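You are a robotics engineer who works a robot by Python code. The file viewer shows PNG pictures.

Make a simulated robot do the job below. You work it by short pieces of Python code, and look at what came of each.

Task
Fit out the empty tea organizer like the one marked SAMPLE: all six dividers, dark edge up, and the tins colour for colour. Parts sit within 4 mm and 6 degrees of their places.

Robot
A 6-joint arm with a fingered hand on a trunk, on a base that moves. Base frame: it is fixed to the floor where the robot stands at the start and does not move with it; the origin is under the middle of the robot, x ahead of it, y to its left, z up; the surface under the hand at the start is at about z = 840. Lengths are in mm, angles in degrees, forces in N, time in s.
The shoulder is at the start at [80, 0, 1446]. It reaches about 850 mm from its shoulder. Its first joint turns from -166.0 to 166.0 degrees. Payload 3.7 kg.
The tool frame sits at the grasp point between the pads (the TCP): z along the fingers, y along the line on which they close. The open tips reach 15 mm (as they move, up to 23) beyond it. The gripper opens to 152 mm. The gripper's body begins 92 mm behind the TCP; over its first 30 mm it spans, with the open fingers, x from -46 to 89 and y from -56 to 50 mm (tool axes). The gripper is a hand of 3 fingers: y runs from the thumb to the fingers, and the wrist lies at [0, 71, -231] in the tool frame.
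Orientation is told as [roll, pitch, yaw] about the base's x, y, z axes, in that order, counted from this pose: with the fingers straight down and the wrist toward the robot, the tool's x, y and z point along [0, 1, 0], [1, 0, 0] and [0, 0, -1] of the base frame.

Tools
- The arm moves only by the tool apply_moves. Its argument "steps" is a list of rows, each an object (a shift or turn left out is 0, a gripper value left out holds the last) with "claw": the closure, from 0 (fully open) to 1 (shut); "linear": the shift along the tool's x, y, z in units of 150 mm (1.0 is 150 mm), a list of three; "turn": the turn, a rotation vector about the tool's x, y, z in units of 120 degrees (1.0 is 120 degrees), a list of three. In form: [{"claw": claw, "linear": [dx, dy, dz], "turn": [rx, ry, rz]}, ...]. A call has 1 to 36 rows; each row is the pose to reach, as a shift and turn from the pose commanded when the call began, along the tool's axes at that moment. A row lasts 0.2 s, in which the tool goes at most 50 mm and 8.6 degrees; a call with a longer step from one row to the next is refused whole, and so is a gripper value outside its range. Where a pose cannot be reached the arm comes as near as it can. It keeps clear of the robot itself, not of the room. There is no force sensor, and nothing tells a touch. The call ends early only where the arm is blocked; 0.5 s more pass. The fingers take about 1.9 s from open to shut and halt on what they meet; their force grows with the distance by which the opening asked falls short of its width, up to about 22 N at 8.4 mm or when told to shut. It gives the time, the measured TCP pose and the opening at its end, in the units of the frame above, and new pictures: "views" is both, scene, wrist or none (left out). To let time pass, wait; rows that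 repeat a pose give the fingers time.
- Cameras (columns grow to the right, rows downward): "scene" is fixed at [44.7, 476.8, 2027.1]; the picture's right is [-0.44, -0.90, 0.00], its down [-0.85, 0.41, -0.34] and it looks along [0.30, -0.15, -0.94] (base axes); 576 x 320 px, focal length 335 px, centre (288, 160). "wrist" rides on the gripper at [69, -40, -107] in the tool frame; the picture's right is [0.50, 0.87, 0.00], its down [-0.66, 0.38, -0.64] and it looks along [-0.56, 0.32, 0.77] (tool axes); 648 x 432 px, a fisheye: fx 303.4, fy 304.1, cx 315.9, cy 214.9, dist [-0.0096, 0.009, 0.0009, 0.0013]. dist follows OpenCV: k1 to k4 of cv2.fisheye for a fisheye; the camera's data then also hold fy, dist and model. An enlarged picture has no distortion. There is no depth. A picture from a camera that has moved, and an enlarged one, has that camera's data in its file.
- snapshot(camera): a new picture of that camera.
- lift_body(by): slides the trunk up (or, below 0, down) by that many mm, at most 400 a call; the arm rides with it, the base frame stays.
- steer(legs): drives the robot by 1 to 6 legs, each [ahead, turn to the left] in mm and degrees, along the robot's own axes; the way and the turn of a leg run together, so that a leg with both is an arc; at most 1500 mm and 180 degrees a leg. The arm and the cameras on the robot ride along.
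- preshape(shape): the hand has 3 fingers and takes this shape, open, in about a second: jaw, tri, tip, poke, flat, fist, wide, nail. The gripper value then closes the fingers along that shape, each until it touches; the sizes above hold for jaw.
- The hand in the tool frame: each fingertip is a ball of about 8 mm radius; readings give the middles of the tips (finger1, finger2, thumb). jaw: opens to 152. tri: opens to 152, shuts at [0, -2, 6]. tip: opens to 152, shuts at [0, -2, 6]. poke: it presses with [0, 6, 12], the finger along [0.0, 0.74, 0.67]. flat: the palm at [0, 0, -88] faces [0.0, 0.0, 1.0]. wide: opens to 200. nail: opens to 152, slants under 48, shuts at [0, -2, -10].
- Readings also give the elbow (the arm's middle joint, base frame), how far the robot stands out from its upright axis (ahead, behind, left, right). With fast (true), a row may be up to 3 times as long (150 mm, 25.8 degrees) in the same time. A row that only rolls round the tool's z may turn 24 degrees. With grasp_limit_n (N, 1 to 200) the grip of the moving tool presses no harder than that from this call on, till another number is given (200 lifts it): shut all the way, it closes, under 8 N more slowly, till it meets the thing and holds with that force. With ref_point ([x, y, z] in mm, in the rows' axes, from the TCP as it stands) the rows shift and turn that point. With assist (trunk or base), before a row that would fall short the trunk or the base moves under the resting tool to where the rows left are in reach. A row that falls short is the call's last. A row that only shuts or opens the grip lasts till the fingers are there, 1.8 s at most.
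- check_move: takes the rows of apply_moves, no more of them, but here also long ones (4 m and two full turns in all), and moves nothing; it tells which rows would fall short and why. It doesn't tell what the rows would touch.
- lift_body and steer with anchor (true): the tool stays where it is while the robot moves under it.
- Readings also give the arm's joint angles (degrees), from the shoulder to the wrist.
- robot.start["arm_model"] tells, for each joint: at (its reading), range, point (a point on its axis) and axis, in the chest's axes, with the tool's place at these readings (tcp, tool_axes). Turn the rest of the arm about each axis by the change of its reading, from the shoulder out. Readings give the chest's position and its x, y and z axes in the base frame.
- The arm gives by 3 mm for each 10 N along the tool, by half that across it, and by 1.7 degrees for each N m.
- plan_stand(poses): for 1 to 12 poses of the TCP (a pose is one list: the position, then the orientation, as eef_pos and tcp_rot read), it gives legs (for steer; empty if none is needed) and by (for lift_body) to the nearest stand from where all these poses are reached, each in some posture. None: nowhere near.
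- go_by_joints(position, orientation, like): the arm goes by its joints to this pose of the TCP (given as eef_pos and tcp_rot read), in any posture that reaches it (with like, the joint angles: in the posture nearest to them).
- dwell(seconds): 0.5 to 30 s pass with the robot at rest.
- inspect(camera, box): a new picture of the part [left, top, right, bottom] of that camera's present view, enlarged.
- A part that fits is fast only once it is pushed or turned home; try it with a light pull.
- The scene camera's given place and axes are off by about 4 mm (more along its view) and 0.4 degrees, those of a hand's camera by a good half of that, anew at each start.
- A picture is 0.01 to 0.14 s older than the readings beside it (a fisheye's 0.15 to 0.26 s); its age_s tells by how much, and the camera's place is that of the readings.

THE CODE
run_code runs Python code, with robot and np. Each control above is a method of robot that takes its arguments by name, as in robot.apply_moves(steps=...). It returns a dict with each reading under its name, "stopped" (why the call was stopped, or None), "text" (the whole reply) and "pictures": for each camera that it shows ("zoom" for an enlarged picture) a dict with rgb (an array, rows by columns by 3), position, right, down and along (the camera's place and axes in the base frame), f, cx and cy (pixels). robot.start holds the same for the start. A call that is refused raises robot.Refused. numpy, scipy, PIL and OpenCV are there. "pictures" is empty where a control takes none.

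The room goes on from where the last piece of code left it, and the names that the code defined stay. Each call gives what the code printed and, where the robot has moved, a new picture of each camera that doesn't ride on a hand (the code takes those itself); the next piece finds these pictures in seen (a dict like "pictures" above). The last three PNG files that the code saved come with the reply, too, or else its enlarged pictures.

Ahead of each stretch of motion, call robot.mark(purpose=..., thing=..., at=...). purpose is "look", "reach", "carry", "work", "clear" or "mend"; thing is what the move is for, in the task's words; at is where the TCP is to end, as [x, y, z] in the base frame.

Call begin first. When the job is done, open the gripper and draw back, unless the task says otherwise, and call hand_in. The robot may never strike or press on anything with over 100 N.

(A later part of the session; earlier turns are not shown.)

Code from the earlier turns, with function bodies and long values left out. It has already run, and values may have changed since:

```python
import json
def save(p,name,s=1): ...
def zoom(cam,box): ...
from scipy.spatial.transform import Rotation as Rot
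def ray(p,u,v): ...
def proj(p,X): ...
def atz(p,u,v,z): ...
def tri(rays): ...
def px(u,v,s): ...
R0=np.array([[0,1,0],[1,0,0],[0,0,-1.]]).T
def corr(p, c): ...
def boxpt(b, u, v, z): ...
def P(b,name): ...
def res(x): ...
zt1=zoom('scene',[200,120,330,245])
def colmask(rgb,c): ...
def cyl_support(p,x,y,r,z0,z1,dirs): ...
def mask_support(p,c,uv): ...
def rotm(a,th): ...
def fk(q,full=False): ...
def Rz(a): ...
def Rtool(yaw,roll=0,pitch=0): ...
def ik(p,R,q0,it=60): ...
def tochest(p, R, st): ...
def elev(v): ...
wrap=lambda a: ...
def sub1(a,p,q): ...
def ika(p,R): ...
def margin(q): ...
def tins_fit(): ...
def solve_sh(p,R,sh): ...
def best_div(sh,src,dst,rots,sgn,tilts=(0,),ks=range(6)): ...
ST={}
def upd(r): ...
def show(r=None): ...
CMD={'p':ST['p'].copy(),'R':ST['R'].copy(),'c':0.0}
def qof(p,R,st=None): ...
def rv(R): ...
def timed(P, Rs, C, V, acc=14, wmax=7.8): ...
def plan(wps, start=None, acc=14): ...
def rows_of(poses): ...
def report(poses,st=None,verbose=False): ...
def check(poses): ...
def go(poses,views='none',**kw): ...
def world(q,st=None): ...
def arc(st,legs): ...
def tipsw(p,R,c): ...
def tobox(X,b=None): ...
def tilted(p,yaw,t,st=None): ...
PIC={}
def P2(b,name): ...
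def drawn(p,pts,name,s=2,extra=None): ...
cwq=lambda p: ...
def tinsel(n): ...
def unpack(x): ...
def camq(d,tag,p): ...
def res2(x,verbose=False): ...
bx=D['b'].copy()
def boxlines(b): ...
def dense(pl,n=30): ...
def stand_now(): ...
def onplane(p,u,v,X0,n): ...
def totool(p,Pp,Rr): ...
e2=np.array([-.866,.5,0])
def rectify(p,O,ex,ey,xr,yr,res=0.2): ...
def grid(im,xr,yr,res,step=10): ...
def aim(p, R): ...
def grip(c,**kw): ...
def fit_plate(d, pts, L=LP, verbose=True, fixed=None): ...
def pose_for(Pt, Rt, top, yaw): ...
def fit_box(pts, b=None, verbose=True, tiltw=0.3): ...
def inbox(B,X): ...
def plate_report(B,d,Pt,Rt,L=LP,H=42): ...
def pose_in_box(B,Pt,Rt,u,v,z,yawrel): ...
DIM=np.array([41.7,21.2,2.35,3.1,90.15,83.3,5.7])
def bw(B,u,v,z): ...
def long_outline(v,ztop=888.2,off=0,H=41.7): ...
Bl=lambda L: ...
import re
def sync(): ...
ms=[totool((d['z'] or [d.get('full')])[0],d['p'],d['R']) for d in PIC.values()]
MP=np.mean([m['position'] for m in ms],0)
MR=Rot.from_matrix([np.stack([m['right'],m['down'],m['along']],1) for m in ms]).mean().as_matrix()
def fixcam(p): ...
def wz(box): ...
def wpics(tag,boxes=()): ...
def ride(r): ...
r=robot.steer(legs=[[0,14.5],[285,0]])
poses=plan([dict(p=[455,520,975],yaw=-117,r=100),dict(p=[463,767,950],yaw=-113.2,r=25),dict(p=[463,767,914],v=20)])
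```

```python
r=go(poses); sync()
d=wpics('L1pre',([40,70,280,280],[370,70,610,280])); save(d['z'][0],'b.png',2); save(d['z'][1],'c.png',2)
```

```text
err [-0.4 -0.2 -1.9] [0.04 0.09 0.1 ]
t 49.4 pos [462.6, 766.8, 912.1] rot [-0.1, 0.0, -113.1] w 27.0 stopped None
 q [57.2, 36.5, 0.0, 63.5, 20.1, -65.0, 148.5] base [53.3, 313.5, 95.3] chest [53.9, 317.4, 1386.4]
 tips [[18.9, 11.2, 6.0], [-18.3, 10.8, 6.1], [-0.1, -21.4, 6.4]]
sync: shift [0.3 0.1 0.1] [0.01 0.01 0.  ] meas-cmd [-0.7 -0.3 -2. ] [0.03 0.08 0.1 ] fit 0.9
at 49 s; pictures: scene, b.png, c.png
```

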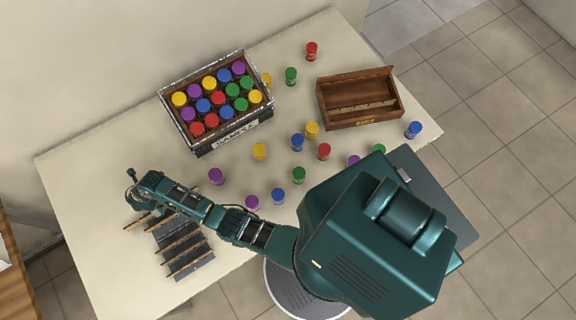

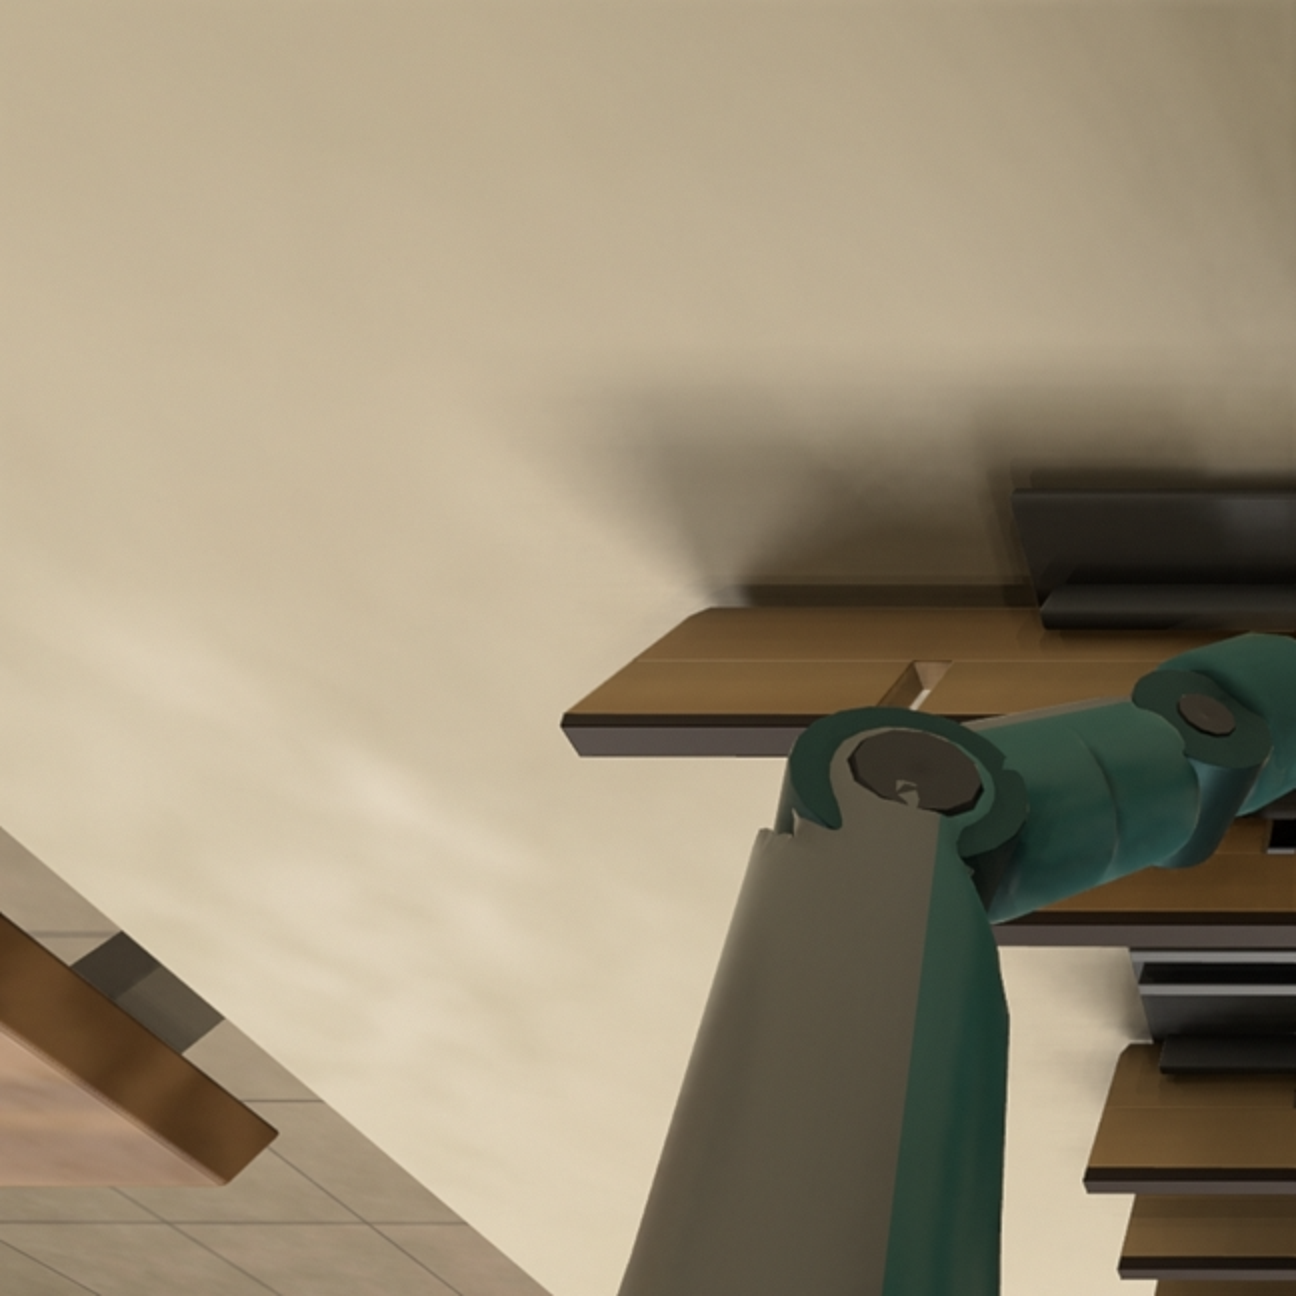

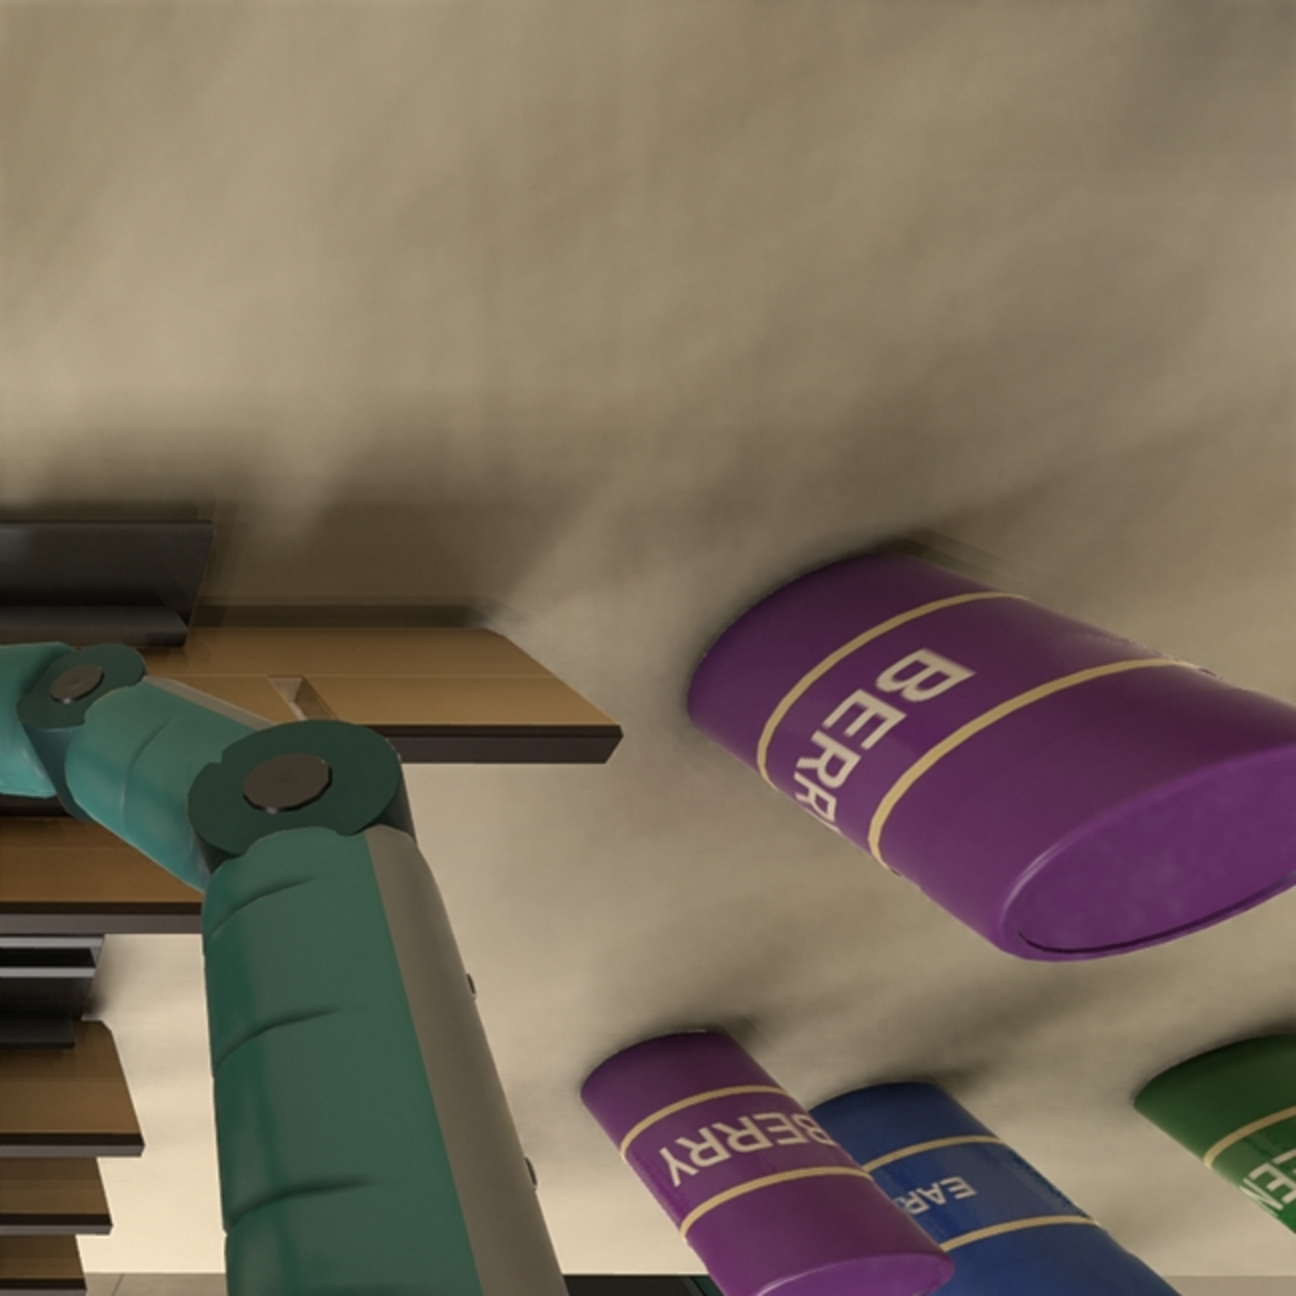

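```python
zz=zoom('scene',[200,120,330,245]); save(zz,'a.png',2); save(zt1,'b.png',2)
```

```text
at 49 s; pictures: a.png, b.png
```

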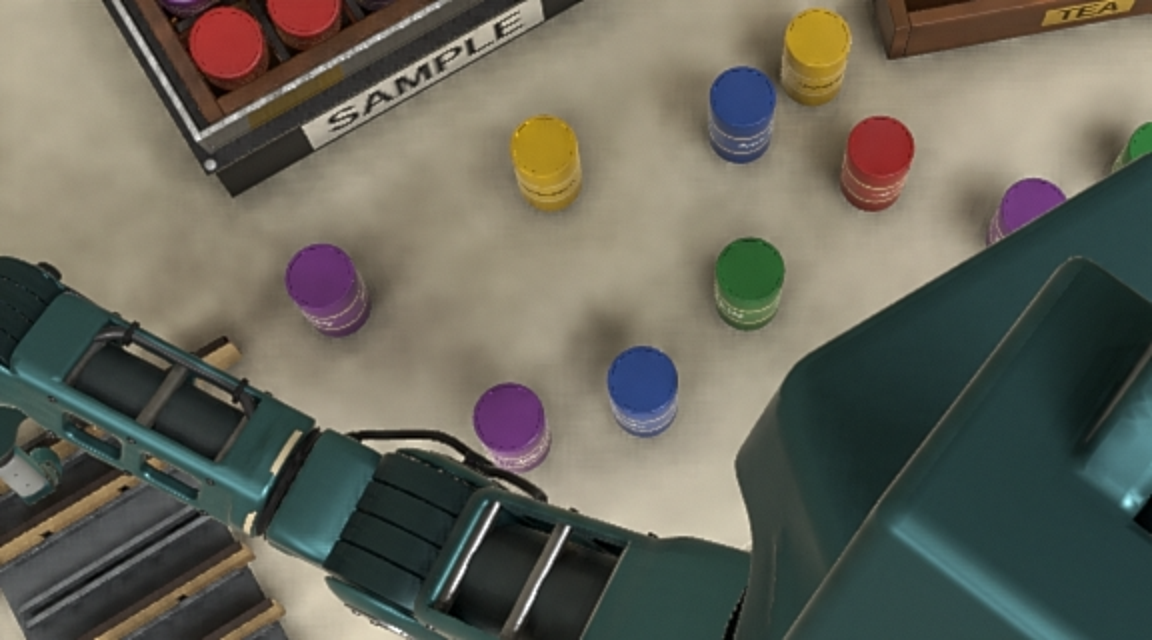

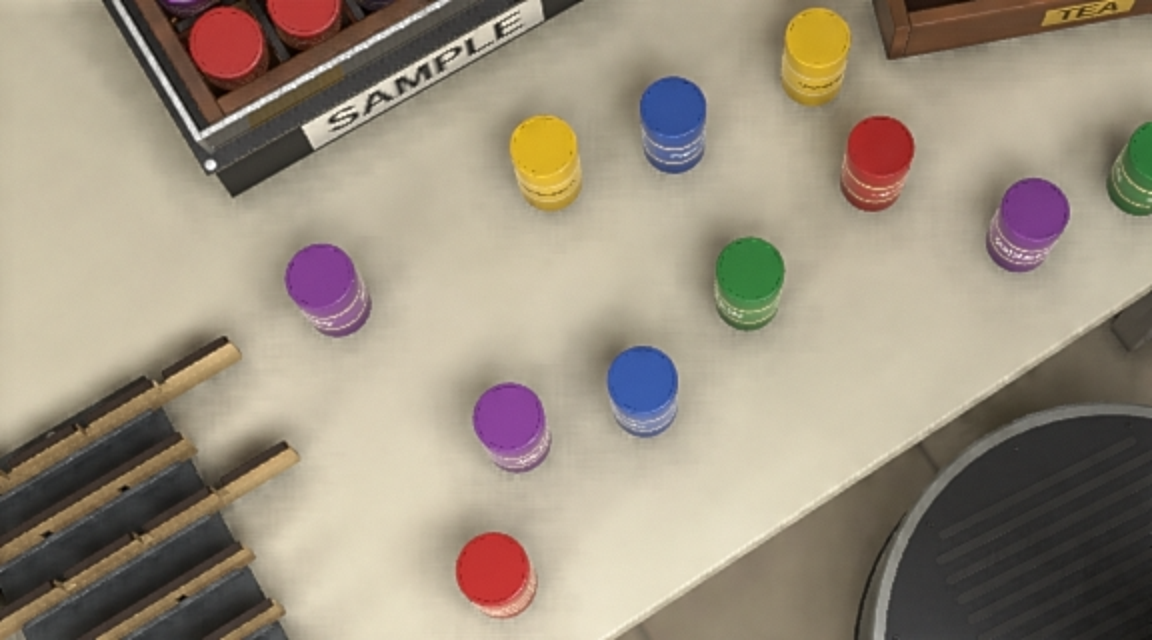

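```python
d=PIC['L1pre']; a,b=d['z']
pts=[(a,'tn',1,560,726),(a,'tf',1,581,757),(a,'mid',1,636,660),(a,'ce',1,690,617),(a,'cb',1,712,607),(a,'so',1,912,660),(a,'si',1,951,660),
(b,'tn',-1,623,735),(b,'tf',-1,607,762),(b,'mid',-1,553,676),(b,'ce',-1,508,637),(b,'cb',-1,488,629),(b,'so',-1,304,677),(b,'si',-1,268,677)]
Pt,Rt,dims=fit_plate(d,pts,fixed=DIM)
top=d['p']+d['R']@Pt; Rw=d['R']@Rt; print(top,Rw,np.degrees(np.arctan2(Rw[1,1],Rw[0,1])))
```

```text
x [-1.46  1.26 30.17 -2.12  0.15 -0.06 41.68 21.2   2.34  3.11 90.16 83.3   5.7 ] 
res [-0.4  0.4 -0.9 -0.6  0.6  0.3  0.6 -1.1  0.1  0.1  0.6  0.6  0.2  0.6  1.3  1.   0.1  0.6  0.7  0.3 -1.5 -1.1 -1.  -0.6 -0.6 -0.4 -0.  -0.4 -0.4  0.  -0.1
  0.3  0.2  0.   0.1] 
Rn [[-0.5, -0.87, 0.0], [-0.87, 0.5, 0.0], [-0.0, 0.0, -1.0]]
[458.58 766.22 883.81] [[-0.12 -0.99 -0.04]
 [ 0.99 -0.12 -0.  ]
 [-0.   -0.04  1.  ]] -173.25219314879834
at 49 s; pictures: none, as the robot has not moved
```

```python
Rn=np.stack([[-.5,-.866025,0],[-.866025,.5,0],[0,0,-1.]],1)
def nominal(tilt=-4.5,off=5.6,depth=-2.5):
    return e2*off+[0,0,depth], Rn@Rot.from_rotvec(np.radians([tilt,0,0])).as_matrix()
Pg,Rg=nominal()
pg,Rg_=pose_for(Pg,Rg,top+[0.6,0,0],-173.25); print(pg,Rot.from_matrix(Rg_@R0.T).as_euler('xyz',degrees=True))
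poses=plan([dict(p=pg+[0,0,20],R=Rg_,v=14,r=5),dict(p=pg,v=12)])
poses+=[(pg,Rg_,1.0)]
report(poses); r=go(poses)
d=wpics('L1grip',([200,110,440,300],)); save(d['full'],'a.png',2)
```

```text
[464.53 766.85 880.88] [  -3.9    -2.25 -113.17]
rows 5 joint margins [106.  83.  47. 140.  50.  24.] max step 5.3
err [-0.6 -0.3 -1.7] [-0.13 -0.16 -0.02]
t 51.9 pos [463.9, 766.6, 879.2] rot [-3.7, -2.3, -113.2] w 4.6 stopped None
 q [58.3, 40.8, 0.0, 48.4, 23.9, -58.9, 144.7] base [53.3, 313.5, 95.3] chest [54.0, 317.5, 1386.4]
 tips [[7.4, 3.1, 6.6], [-15.1, 7.8, 7.2], [0.4, -8.8, 6.4]]
at 52 s; pictures: scene, a.png
```

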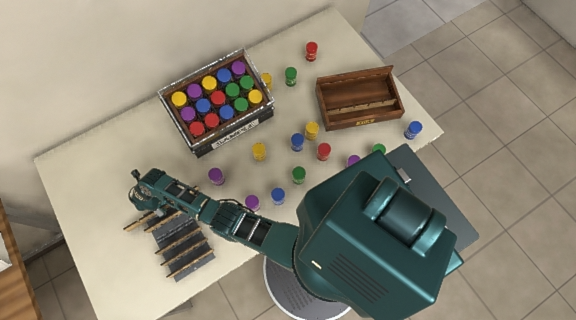

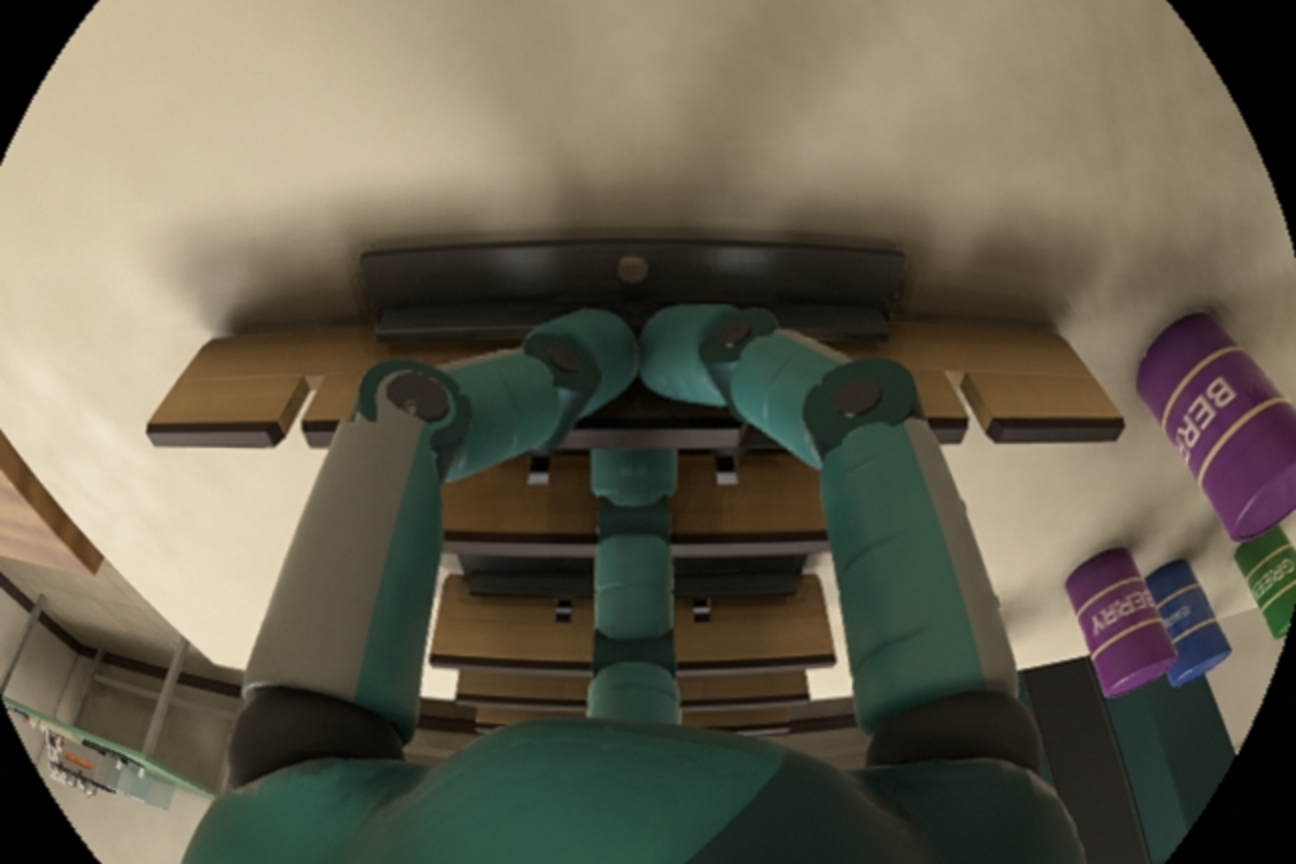

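```python
robot.mark(purpose='carry',thing='second long divider',at=[568,-82,885])
p0=CMD['p'].copy()
poses=plan([dict(p=p0+[0,0,18],v=9,r=4),dict(p=p0+[0,0,70],v=30,r=25),dict(p=[452,745,985],v=35)])
report(poses); r=go(poses)
r=robot.steer(legs=[[-283,0]]); ride(r)
d=wpics('L1up',([40,70,280,280],[370,70,610,280])); save(d['z'][0],'b.png',2); save(d['z'][1],'c.png',2)
```

```text
rows 7 joint margins [104.  84.  49. 140.  31.  18.] max step 7.8
err [-0.6 -0.1 -2.5] [-0.13 -0.16 -0.02]
t 53.9 pos [451.4, 744.9, 982.5] rot [-3.7, -2.3, -113.2] w 4.0 stopped None
 q [59.5, 37.5, 0.0, 77.4, 21.1, -83.1, 153.8] base [53.3, 313.5, 95.3] chest [53.9, 317.7, 1386.4]
 tips [[5.5, 2.7, 5.4], [-12.0, 6.7, 4.9], [-0.8, -6.2, 4.0]]
t 56.5 pos [479.2, 455.6, 983.5] rot [-3.7, -2.3, -113.4] w 4.0 stopped None
 q [59.5, 37.5, 0.0, 77.3, 21.1, -83.1, 153.8] base [78.3, 31.8, 94.9] chest [80.0, 29.7, 1387.8]
 tips [[5.5, 2.7, 5.4], [-12.0, 6.7, 4.9], [-0.8, -6.2, 4.0]]
sync: shift [  27.7 -290.1   -2.3] [-0.13 -0.16 -0.18] meas-cmd [-0.5  0.7  0.8] [ 0.    0.   -0.04] fit 1.1
at 57 s; pictures: scene, b.png, c.png
```

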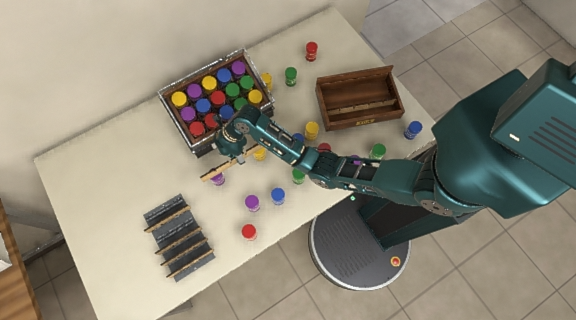

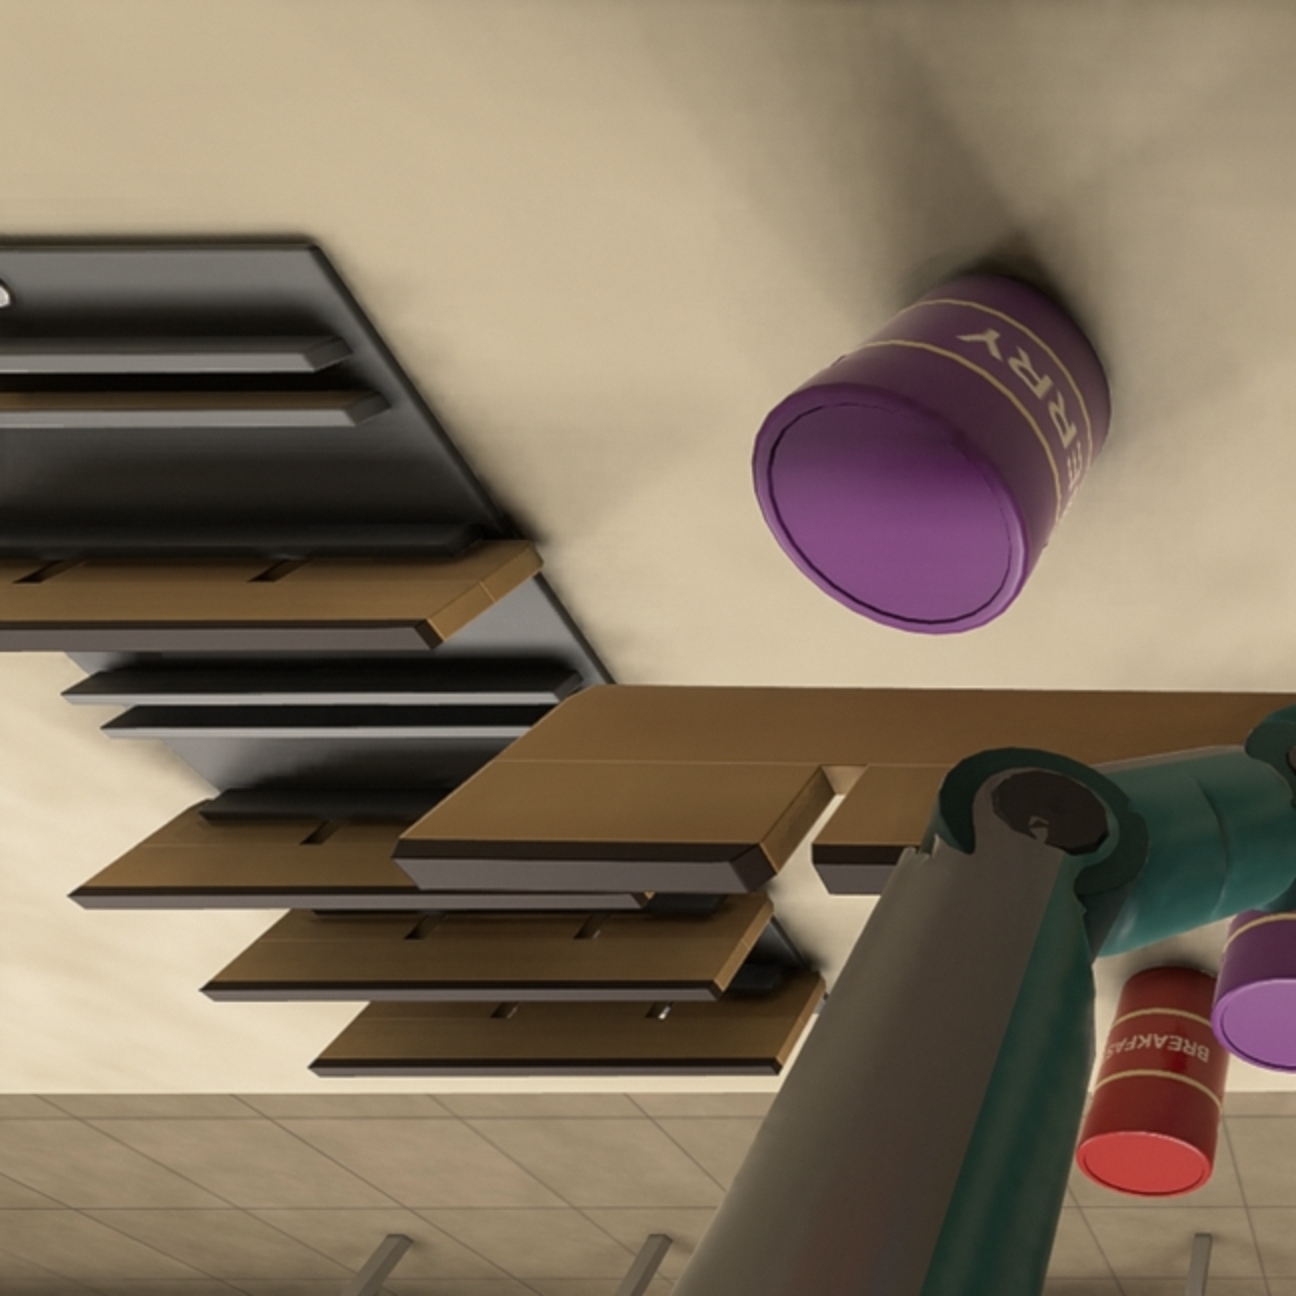

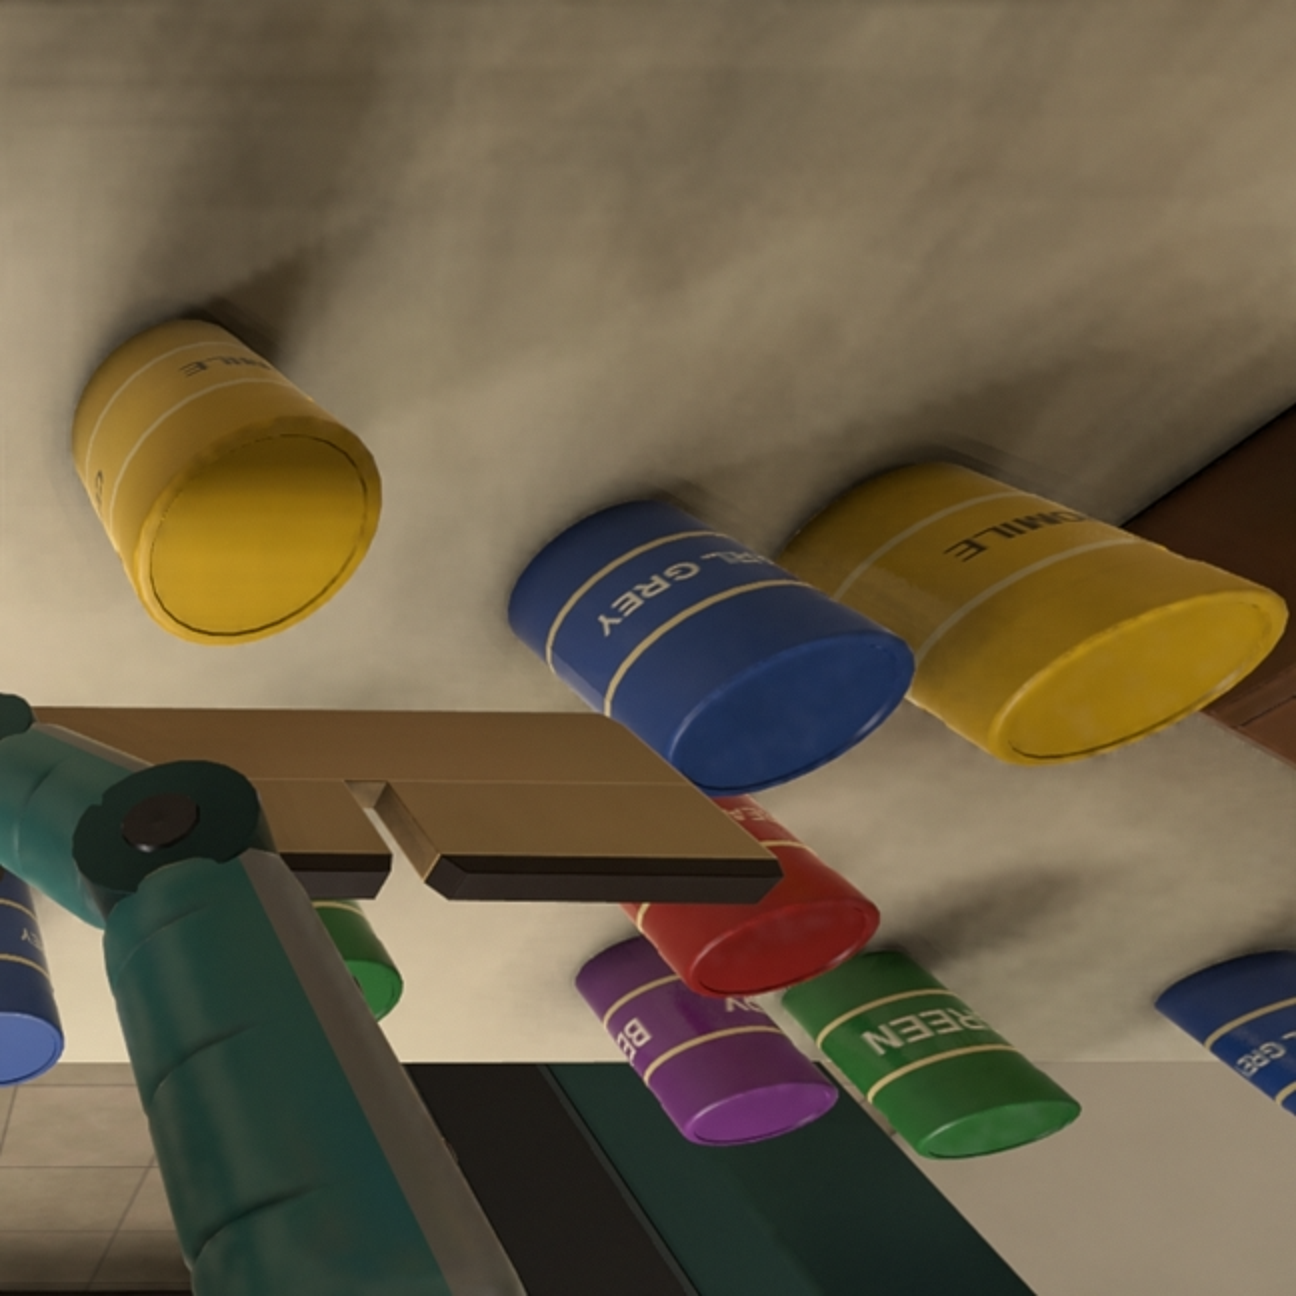

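```python
d=PIC['L1up']; a,b=d['z']
pts=[(a,'tn',1,394,856),(a,'tf',1,421,890),(a,'mid',1,497,760),(a,'ce',1,571,697),(a,'cb',1,597,685),(a,'so',1,820,766),(a,'si',1,866,767),
(b,'tn',-1,784,876),(b,'tf',-1,760,903),(b,'mid',-1,697,785),(b,'ce',-1,630,725),(b,'cb',-1,605,713),(b,'so',-1,388,782),(b,'si',-1,344,781)]
Pt,Rt,dims=fit_plate(d,pts,fixed=DIM)
pT,RT=pose_for(Pt,Rt,boxpt(bx,0,28.9,945)+[0,-1.5,1],bx[2]+180); print(pT,Rot.from_matrix(RT@R0.T).as_euler('xyz',degrees=True))
poses=plan([dict(p=[490,200,985],R=Rtool(-122,-4,-2.5),r=90),dict(p=pT+[0,0,38],R=RT,r=22),dict(p=pT,R=RT,v=15)])
report(poses,verbose=True)
for p,R,c in poses: 
    o=p+R@Pt; Rw=R@Rt; print(tobox([o+Rw@[140,0,-42],o+Rw@[-140,0,-42]]).round(0).tolist())
check(poses+[(pT-[0,0,60],RT,1.0)])
```

```text
x [-2.8   0.82 -4.97 -5.1   1.07 -0.06 41.68 21.19  2.35  3.11 90.15 83.29  5.7 ] 
res [-0.7  1.3  0.8 -1.3  0.9  0.8  0.  -0.6 -0.2  0.1 -0.1 -0.3 -0.7 -0.5  2.4  1.   0.1  0.6 -2.2  0.1 -1.3 -1.2 -0.7 -0.4  0.1 -0.1  1.1  0.1 -0.3 -0.2 -0.1
  0.3 -0.  -0.3  0. ] 
Rn [[-0.5, -0.87, 0.0], [-0.87, 0.5, 0.0], [-0.0, 0.0, -1.0]]
[566.72 -82.39 940.79] [  -4.96   -1.62 -134.59]
[480. 444. 983.] [  -4.   -2. -114.] 1.0 [ 61.  36.  80.  21. -84. 154.]
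[481. 420. 983.] [  -4.   -2. -115.] 1.0 [ 63.  34.  84.  22. -87. 153.]
[483. 383. 983.] [  -4.   -2. -116.] 1.0 [ 67.  31.  89.  24. -90. 152.]
[484. 338. 984.] [  -4.   -2. -117.] 1.0 [ 72.  28.  95.  26. -94. 150.]
[486. 293. 984.] [  -4.   -2. -119.] 1.0 [ 78.  26.  99.  28. -97. 148.]
[489. 248. 984.] [  -4.   -2. -120.] 1.0 [  84.   25.  101.   30. -100.  145.]
[495. 203. 984.] [  -4.   -2. -122.] 1.0 [  90.   24.  102.   32. -102.  142.]
[503. 159. 984.] [  -4.   -2. -124.] 1.0 [  97.   25.  100.   34. -103.  139.]
[513. 115. 983.] [  -4.   -2. -126.] 1.0 [ 102.   27.   97.   36. -104.  135.]
[525.  72. 982.] [  -4.   -2. -128.] 1.0 [ 108.   29.   92.   37. -104.  131.]
[537.  29. 981.] [  -5.   -2. -130.] 1.0 [ 113.   33.   86.   38. -103.  127.]
[548. -15. 980.] [  -5.   -2. -132.] 1.0 [ 117.   37.   78.   38. -101.  123.]
[560. -56. 979.] [  -5.   -2. -133.] 1.0 [121.  41.  69.  38. -99. 119.]
[566. -81. 968.] [  -5.   -2. -135.] 1.0 [123.  44.  60.  38. -95. 115.]
[567. -82. 950.] [  -5.   -2. -135.] 1.0 [124.  44.  57.  38. -92. 112.]
[567. -82. 941.] [  -5.   -2. -135.] 1.0 [124.  44.  55.  38. -91. 111.]
rows 16 joint margins [ 40.  80.  45. 126.  11.  18.] max step 9.3
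[[614.0, -237.0, 943.0], [353.0, -137.0, 949.0]]
[[592.0, -229.0, 943.0], [329.0, -132.0, 949.0]]
[[557.0, -215.0, 943.0], [292.0, -124.0, 949.0]]
[[516.0, -198.0, 944.0], [248.0, -115.0, 950.0]]
[[474.0, -181.0, 944.0], [204.0, -105.0, 950.0]]
[[432.0, -164.0, 945.0], [161.0, -95.0, 951.0]]
[[391.0, -143.0, 945.0], [118.0, -82.0, 950.0]]
[[352.0, -120.0, 945.0], [77.0, -68.0, 950.0]]
[[313.0, -94.0, 944.0], [37.0, -51.0, 948.0]]
[[275.0, -67.0, 944.0], [-3.0, -34.0, 947.0]]
[[237.0, -40.0, 943.0], [-42.0, -16.0, 946.0]]
[[198.0, -13.0, 943.0], [-81.0, 2.0, 944.0]]
[[162.0, 13.0, 942.0], [-118.0, 19.0, 943.0]]
[[140.0, 28.0, 931.0], [-140.0, 29.0, 931.0]]
[[139.0, 29.0, 914.0], [-141.0, 29.0, 914.0]]
[[139.0, 29.0, 904.0], [-141.0, 29.0, 904.0]]
every row is in reach
fingertips at the last pose, as now bent (base frame): [[568.0, -88.0, 876.0], [553.0, -78.0, 877.0], [571.0, -78.0, 876.0]]
at 57 s; pictures: scene
```

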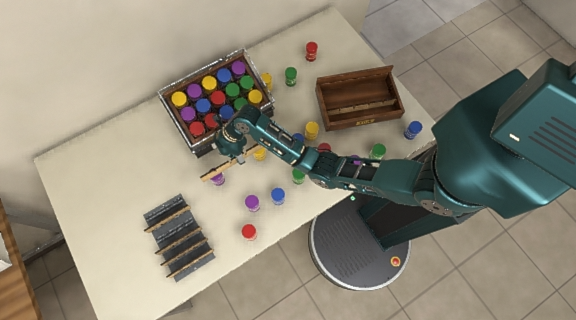

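```python
r=go(poses)
d=wpics('L1over',([40,70,280,280],[370,70,610,280]))
def bright(p,g=1.4): q=dict(p); q['rgb']=np.clip(p['rgb']*g,0,255); return q
save(bright(d['z'][0]),'b.png',2); save(bright(d['z'][1]),'c.png',2)
```

```text
err [-0.   0.5 -0.3] [-0.17  0.09 -0.11]
t 60.2 pos [566.7, -81.9, 940.5] rot [-4.9, -1.8, -134.7] w 4.0 stopped None
 q [123.4, 44.3, 0.0, 54.4, 37.8, -90.6, 111.2] base [78.3, 31.8, 94.9] chest [79.1, 31.0, 1386.0]
 tips [[5.5, 2.7, 5.4], [-12.0, 6.7, 4.9], [-0.8, -6.2, 4.0]]
at 60 s; pictures: scene, b.png, c.png
```

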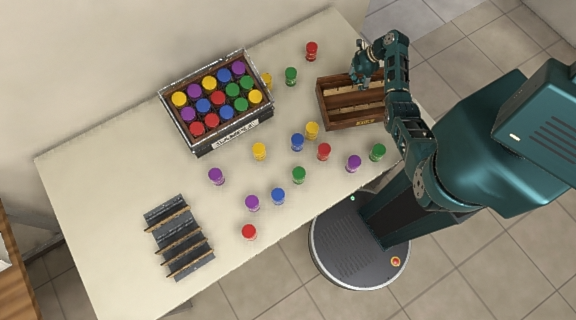

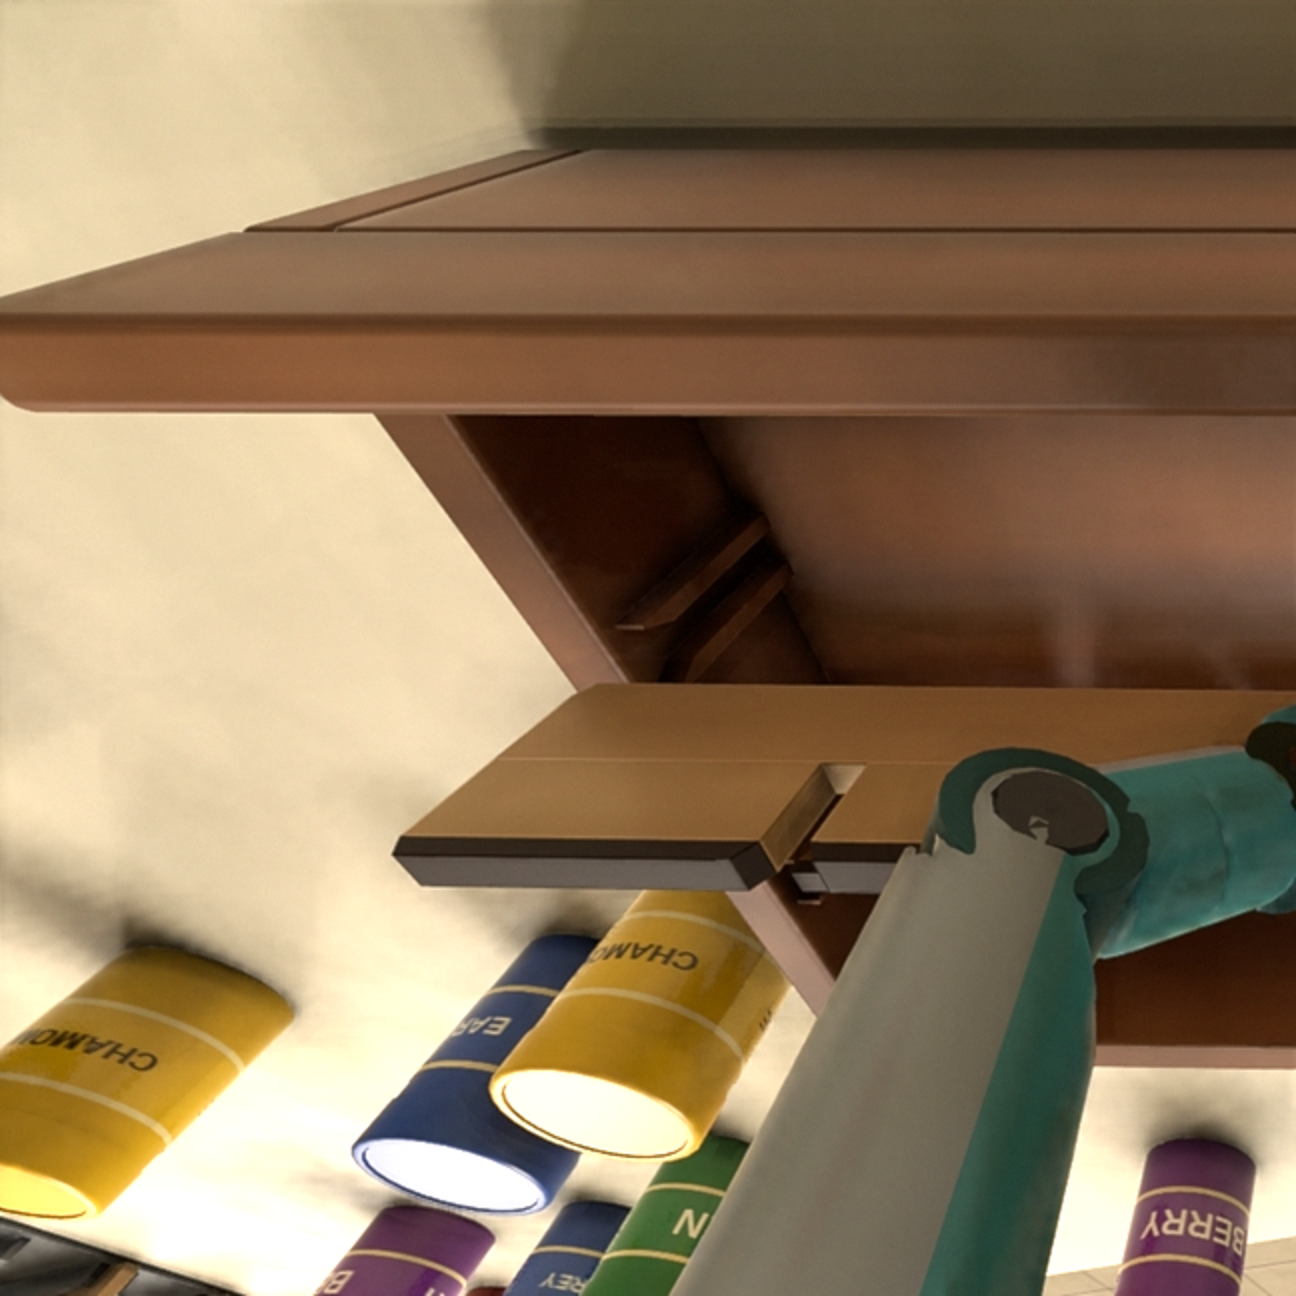

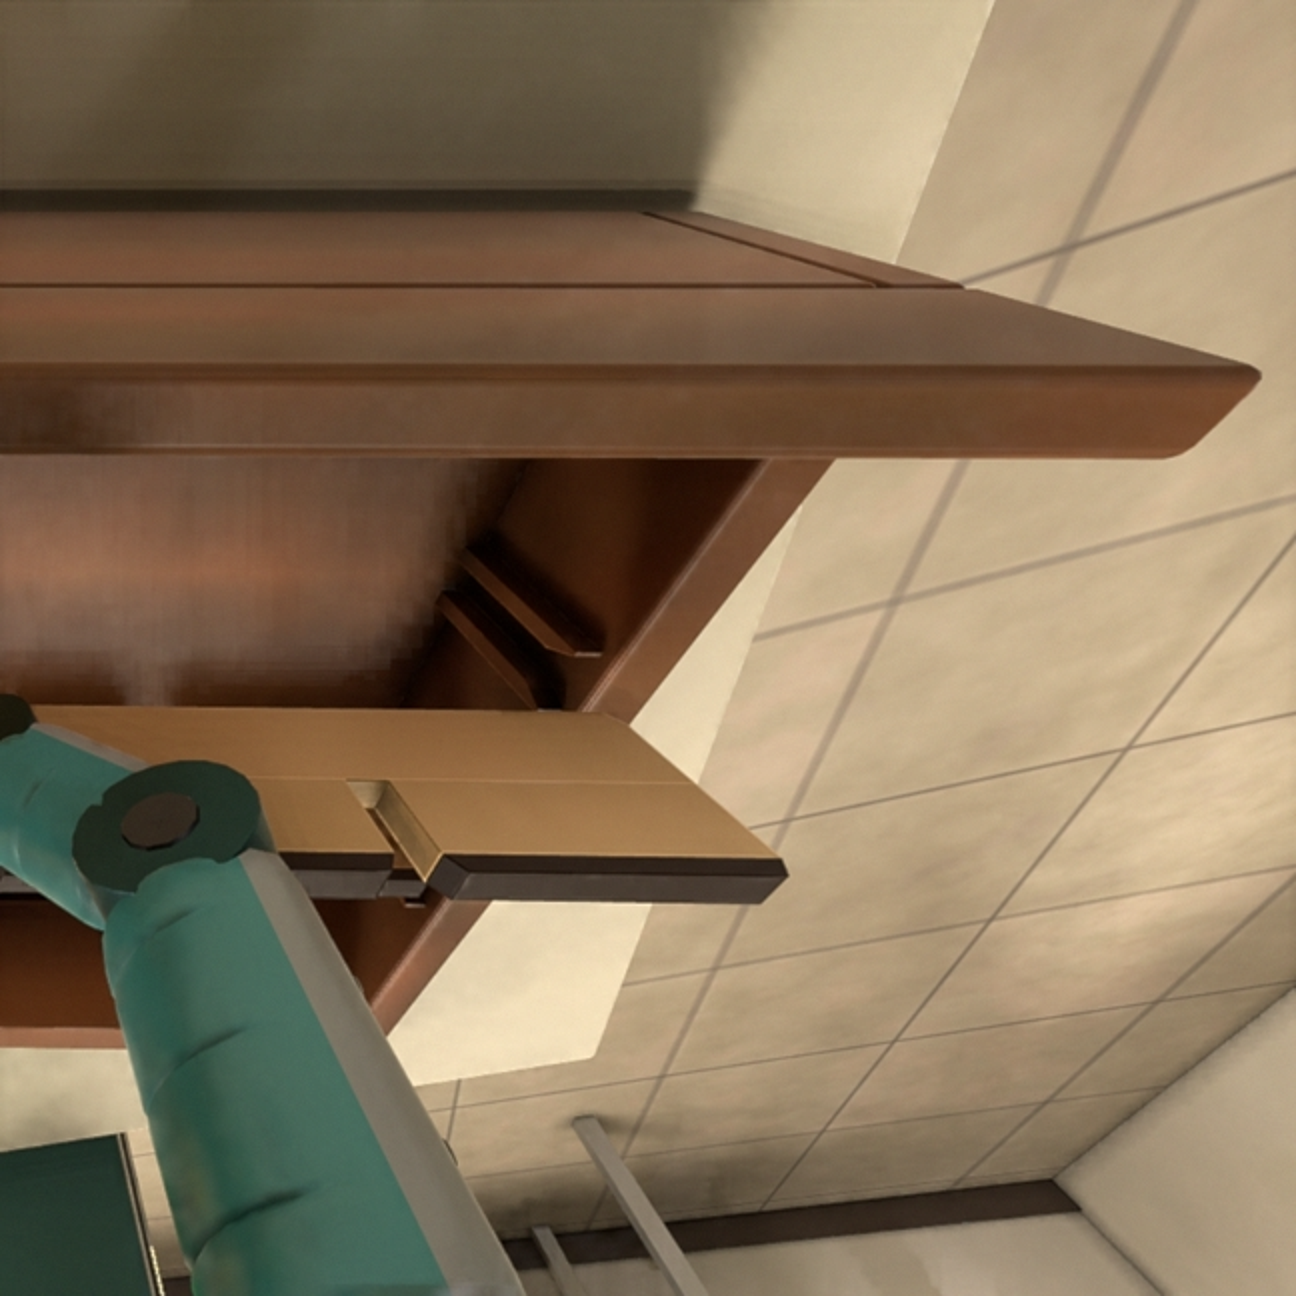

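```python
d=PIC['L1over']; a,b=d['z']
bp=[(a,'rLBBw',616,627),(a,'rLBBi',645,628),(a,'rLFFw',798,901),(a,'rLFFi',820,901),(a,'BLot',244,232),(a,'BLob',527,150),
(b,'rRBBi',577,654),(b,'rRBBw',602,654),(b,'rRFFi',405,904),(b,'rRFFw',425,904),(b,'BRot',966,288),(b,'BRob',696,210)]
B=fit_box(bp); B2_=fit_box(bp[:4]+bp[6:10],tiltw=0.1)
pts=[(a,'tn',1,392,854),(a,'tf',1,420,886),(a,'mid',1,497,758),(a,'ce',1,570,696),(a,'cb',1,596,684),(a,'so',1,820,764),(a,'si',1,865,765),
(b,'tn',-1,789,877),(b,'tf',-1,763,904),(b,'mid',-1,699,781),(b,'ce',-1,632,724),(b,'cb',-1,606,712),(b,'so',-1,389,781),(b,'si',-1,346,780)]
Pt,Rt,dims=fit_plate(d,pts,fixed=DIM); plate_report(B,d,Pt,Rt); plate_report(B2_,d,Pt,Rt)
```

```text
box offset [-0.26 -2.85 -0.4   0.02 -0.2   0.13] res [ 1.2 -0.7 -0.6 -1.2  1.3  0.4  0.1  0.5  0.1 -0.3 -2.1  1.6 -0.4 -0.7 -0.8 -0.6  0.6  0.5 -0.2  0.6 -0.1 -0.3  2.5  2.2  0.1 -0.7]
box offset [-0.22 -2.72 -0.19 -0.   -0.06  0.16] res [ 0.9 -0.6 -1.  -1.   1.   0.8 -0.2  0.9 -0.3 -0.5 -0.7 -0.5  0.8  1.   0.   1.1 -0.  -0.6]
x [-2.5   0.56 -5.08 -4.96  1.16 -0.04 41.68 21.2   2.35  3.12 90.14 83.29  5.7 ] 
res [-0.5  1.1  0.5 -0.4  0.5  0.8  0.3 -1.   0.2 -0.3 -0.5 -0.2 -0.6 -0.4  1.7  0.1  0.3 -0.2 -1.9  1.7 -1.2 -1.1 -0.1 -0.3  0.2 -0.2  0.7  0.1 -0.4  0.1 -0.
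  0.3 -0.1 -0.2  0. ] 
Rn [[-0.5, -0.87, 0.0], [-0.87, 0.5, 0.0], [-0.0, 0.0, -1.0]]
top a u,v,z [141.1   29.63 945.98]
top b u,v,z [-138.2    29.16  946.78]
bot a u,v,z [140.98  29.39 903.99]
bot b u,v,z [-138.32   28.92  904.78]
top a u,v,z [140.88  29.6  945.99]
top b u,v,z [-138.42   28.94  946.49]
bot a u,v,z [140.81  29.44 903.99]
bot b u,v,z [-138.49   28.79  904.49]
at 60 s; pictures: none, as the robot has not moved
```

```python
robot.mark(purpose='work',thing='second long divider',at=[566,-83,884])
B=B2_
pa,Ra=pose_in_box(B,Pt,Rt,0,28.9,938.5,180)
print(pa-CMD['p'],rv(Ra@CMD['R'].T))
poses=plan([dict(p=pa,R=Ra,v=3)]); r=go(poses)
d=wpics('L1rim',([40,70,280,280],[370,70,610,280]))
save(bright(d['z'][0]),'b.png',2); save(bright(d['z'][1]),'c.png',2)
```

```text
[-0.63 -1.09 -7.72] [ 0.05 -0.23  0.14]
err [0.7 0.8 0.8] [-0.22  0.31 -0.24]
t 61.2 pos [566.8, -82.7, 933.9] rot [-4.9, -1.8, -134.7] w 4.0 stopped None
 q [123.6, 44.1, 0.0, 53.2, 37.9, -89.5, 110.3] base [78.3, 31.8, 94.9] chest [79.1, 31.2, 1386.0]
 tips [[5.5, 2.7, 5.4], [-12.0, 6.7, 4.9], [-0.8, -6.2, 4.0]]
at 61 s; pictures: scene, b.png, c.png
```

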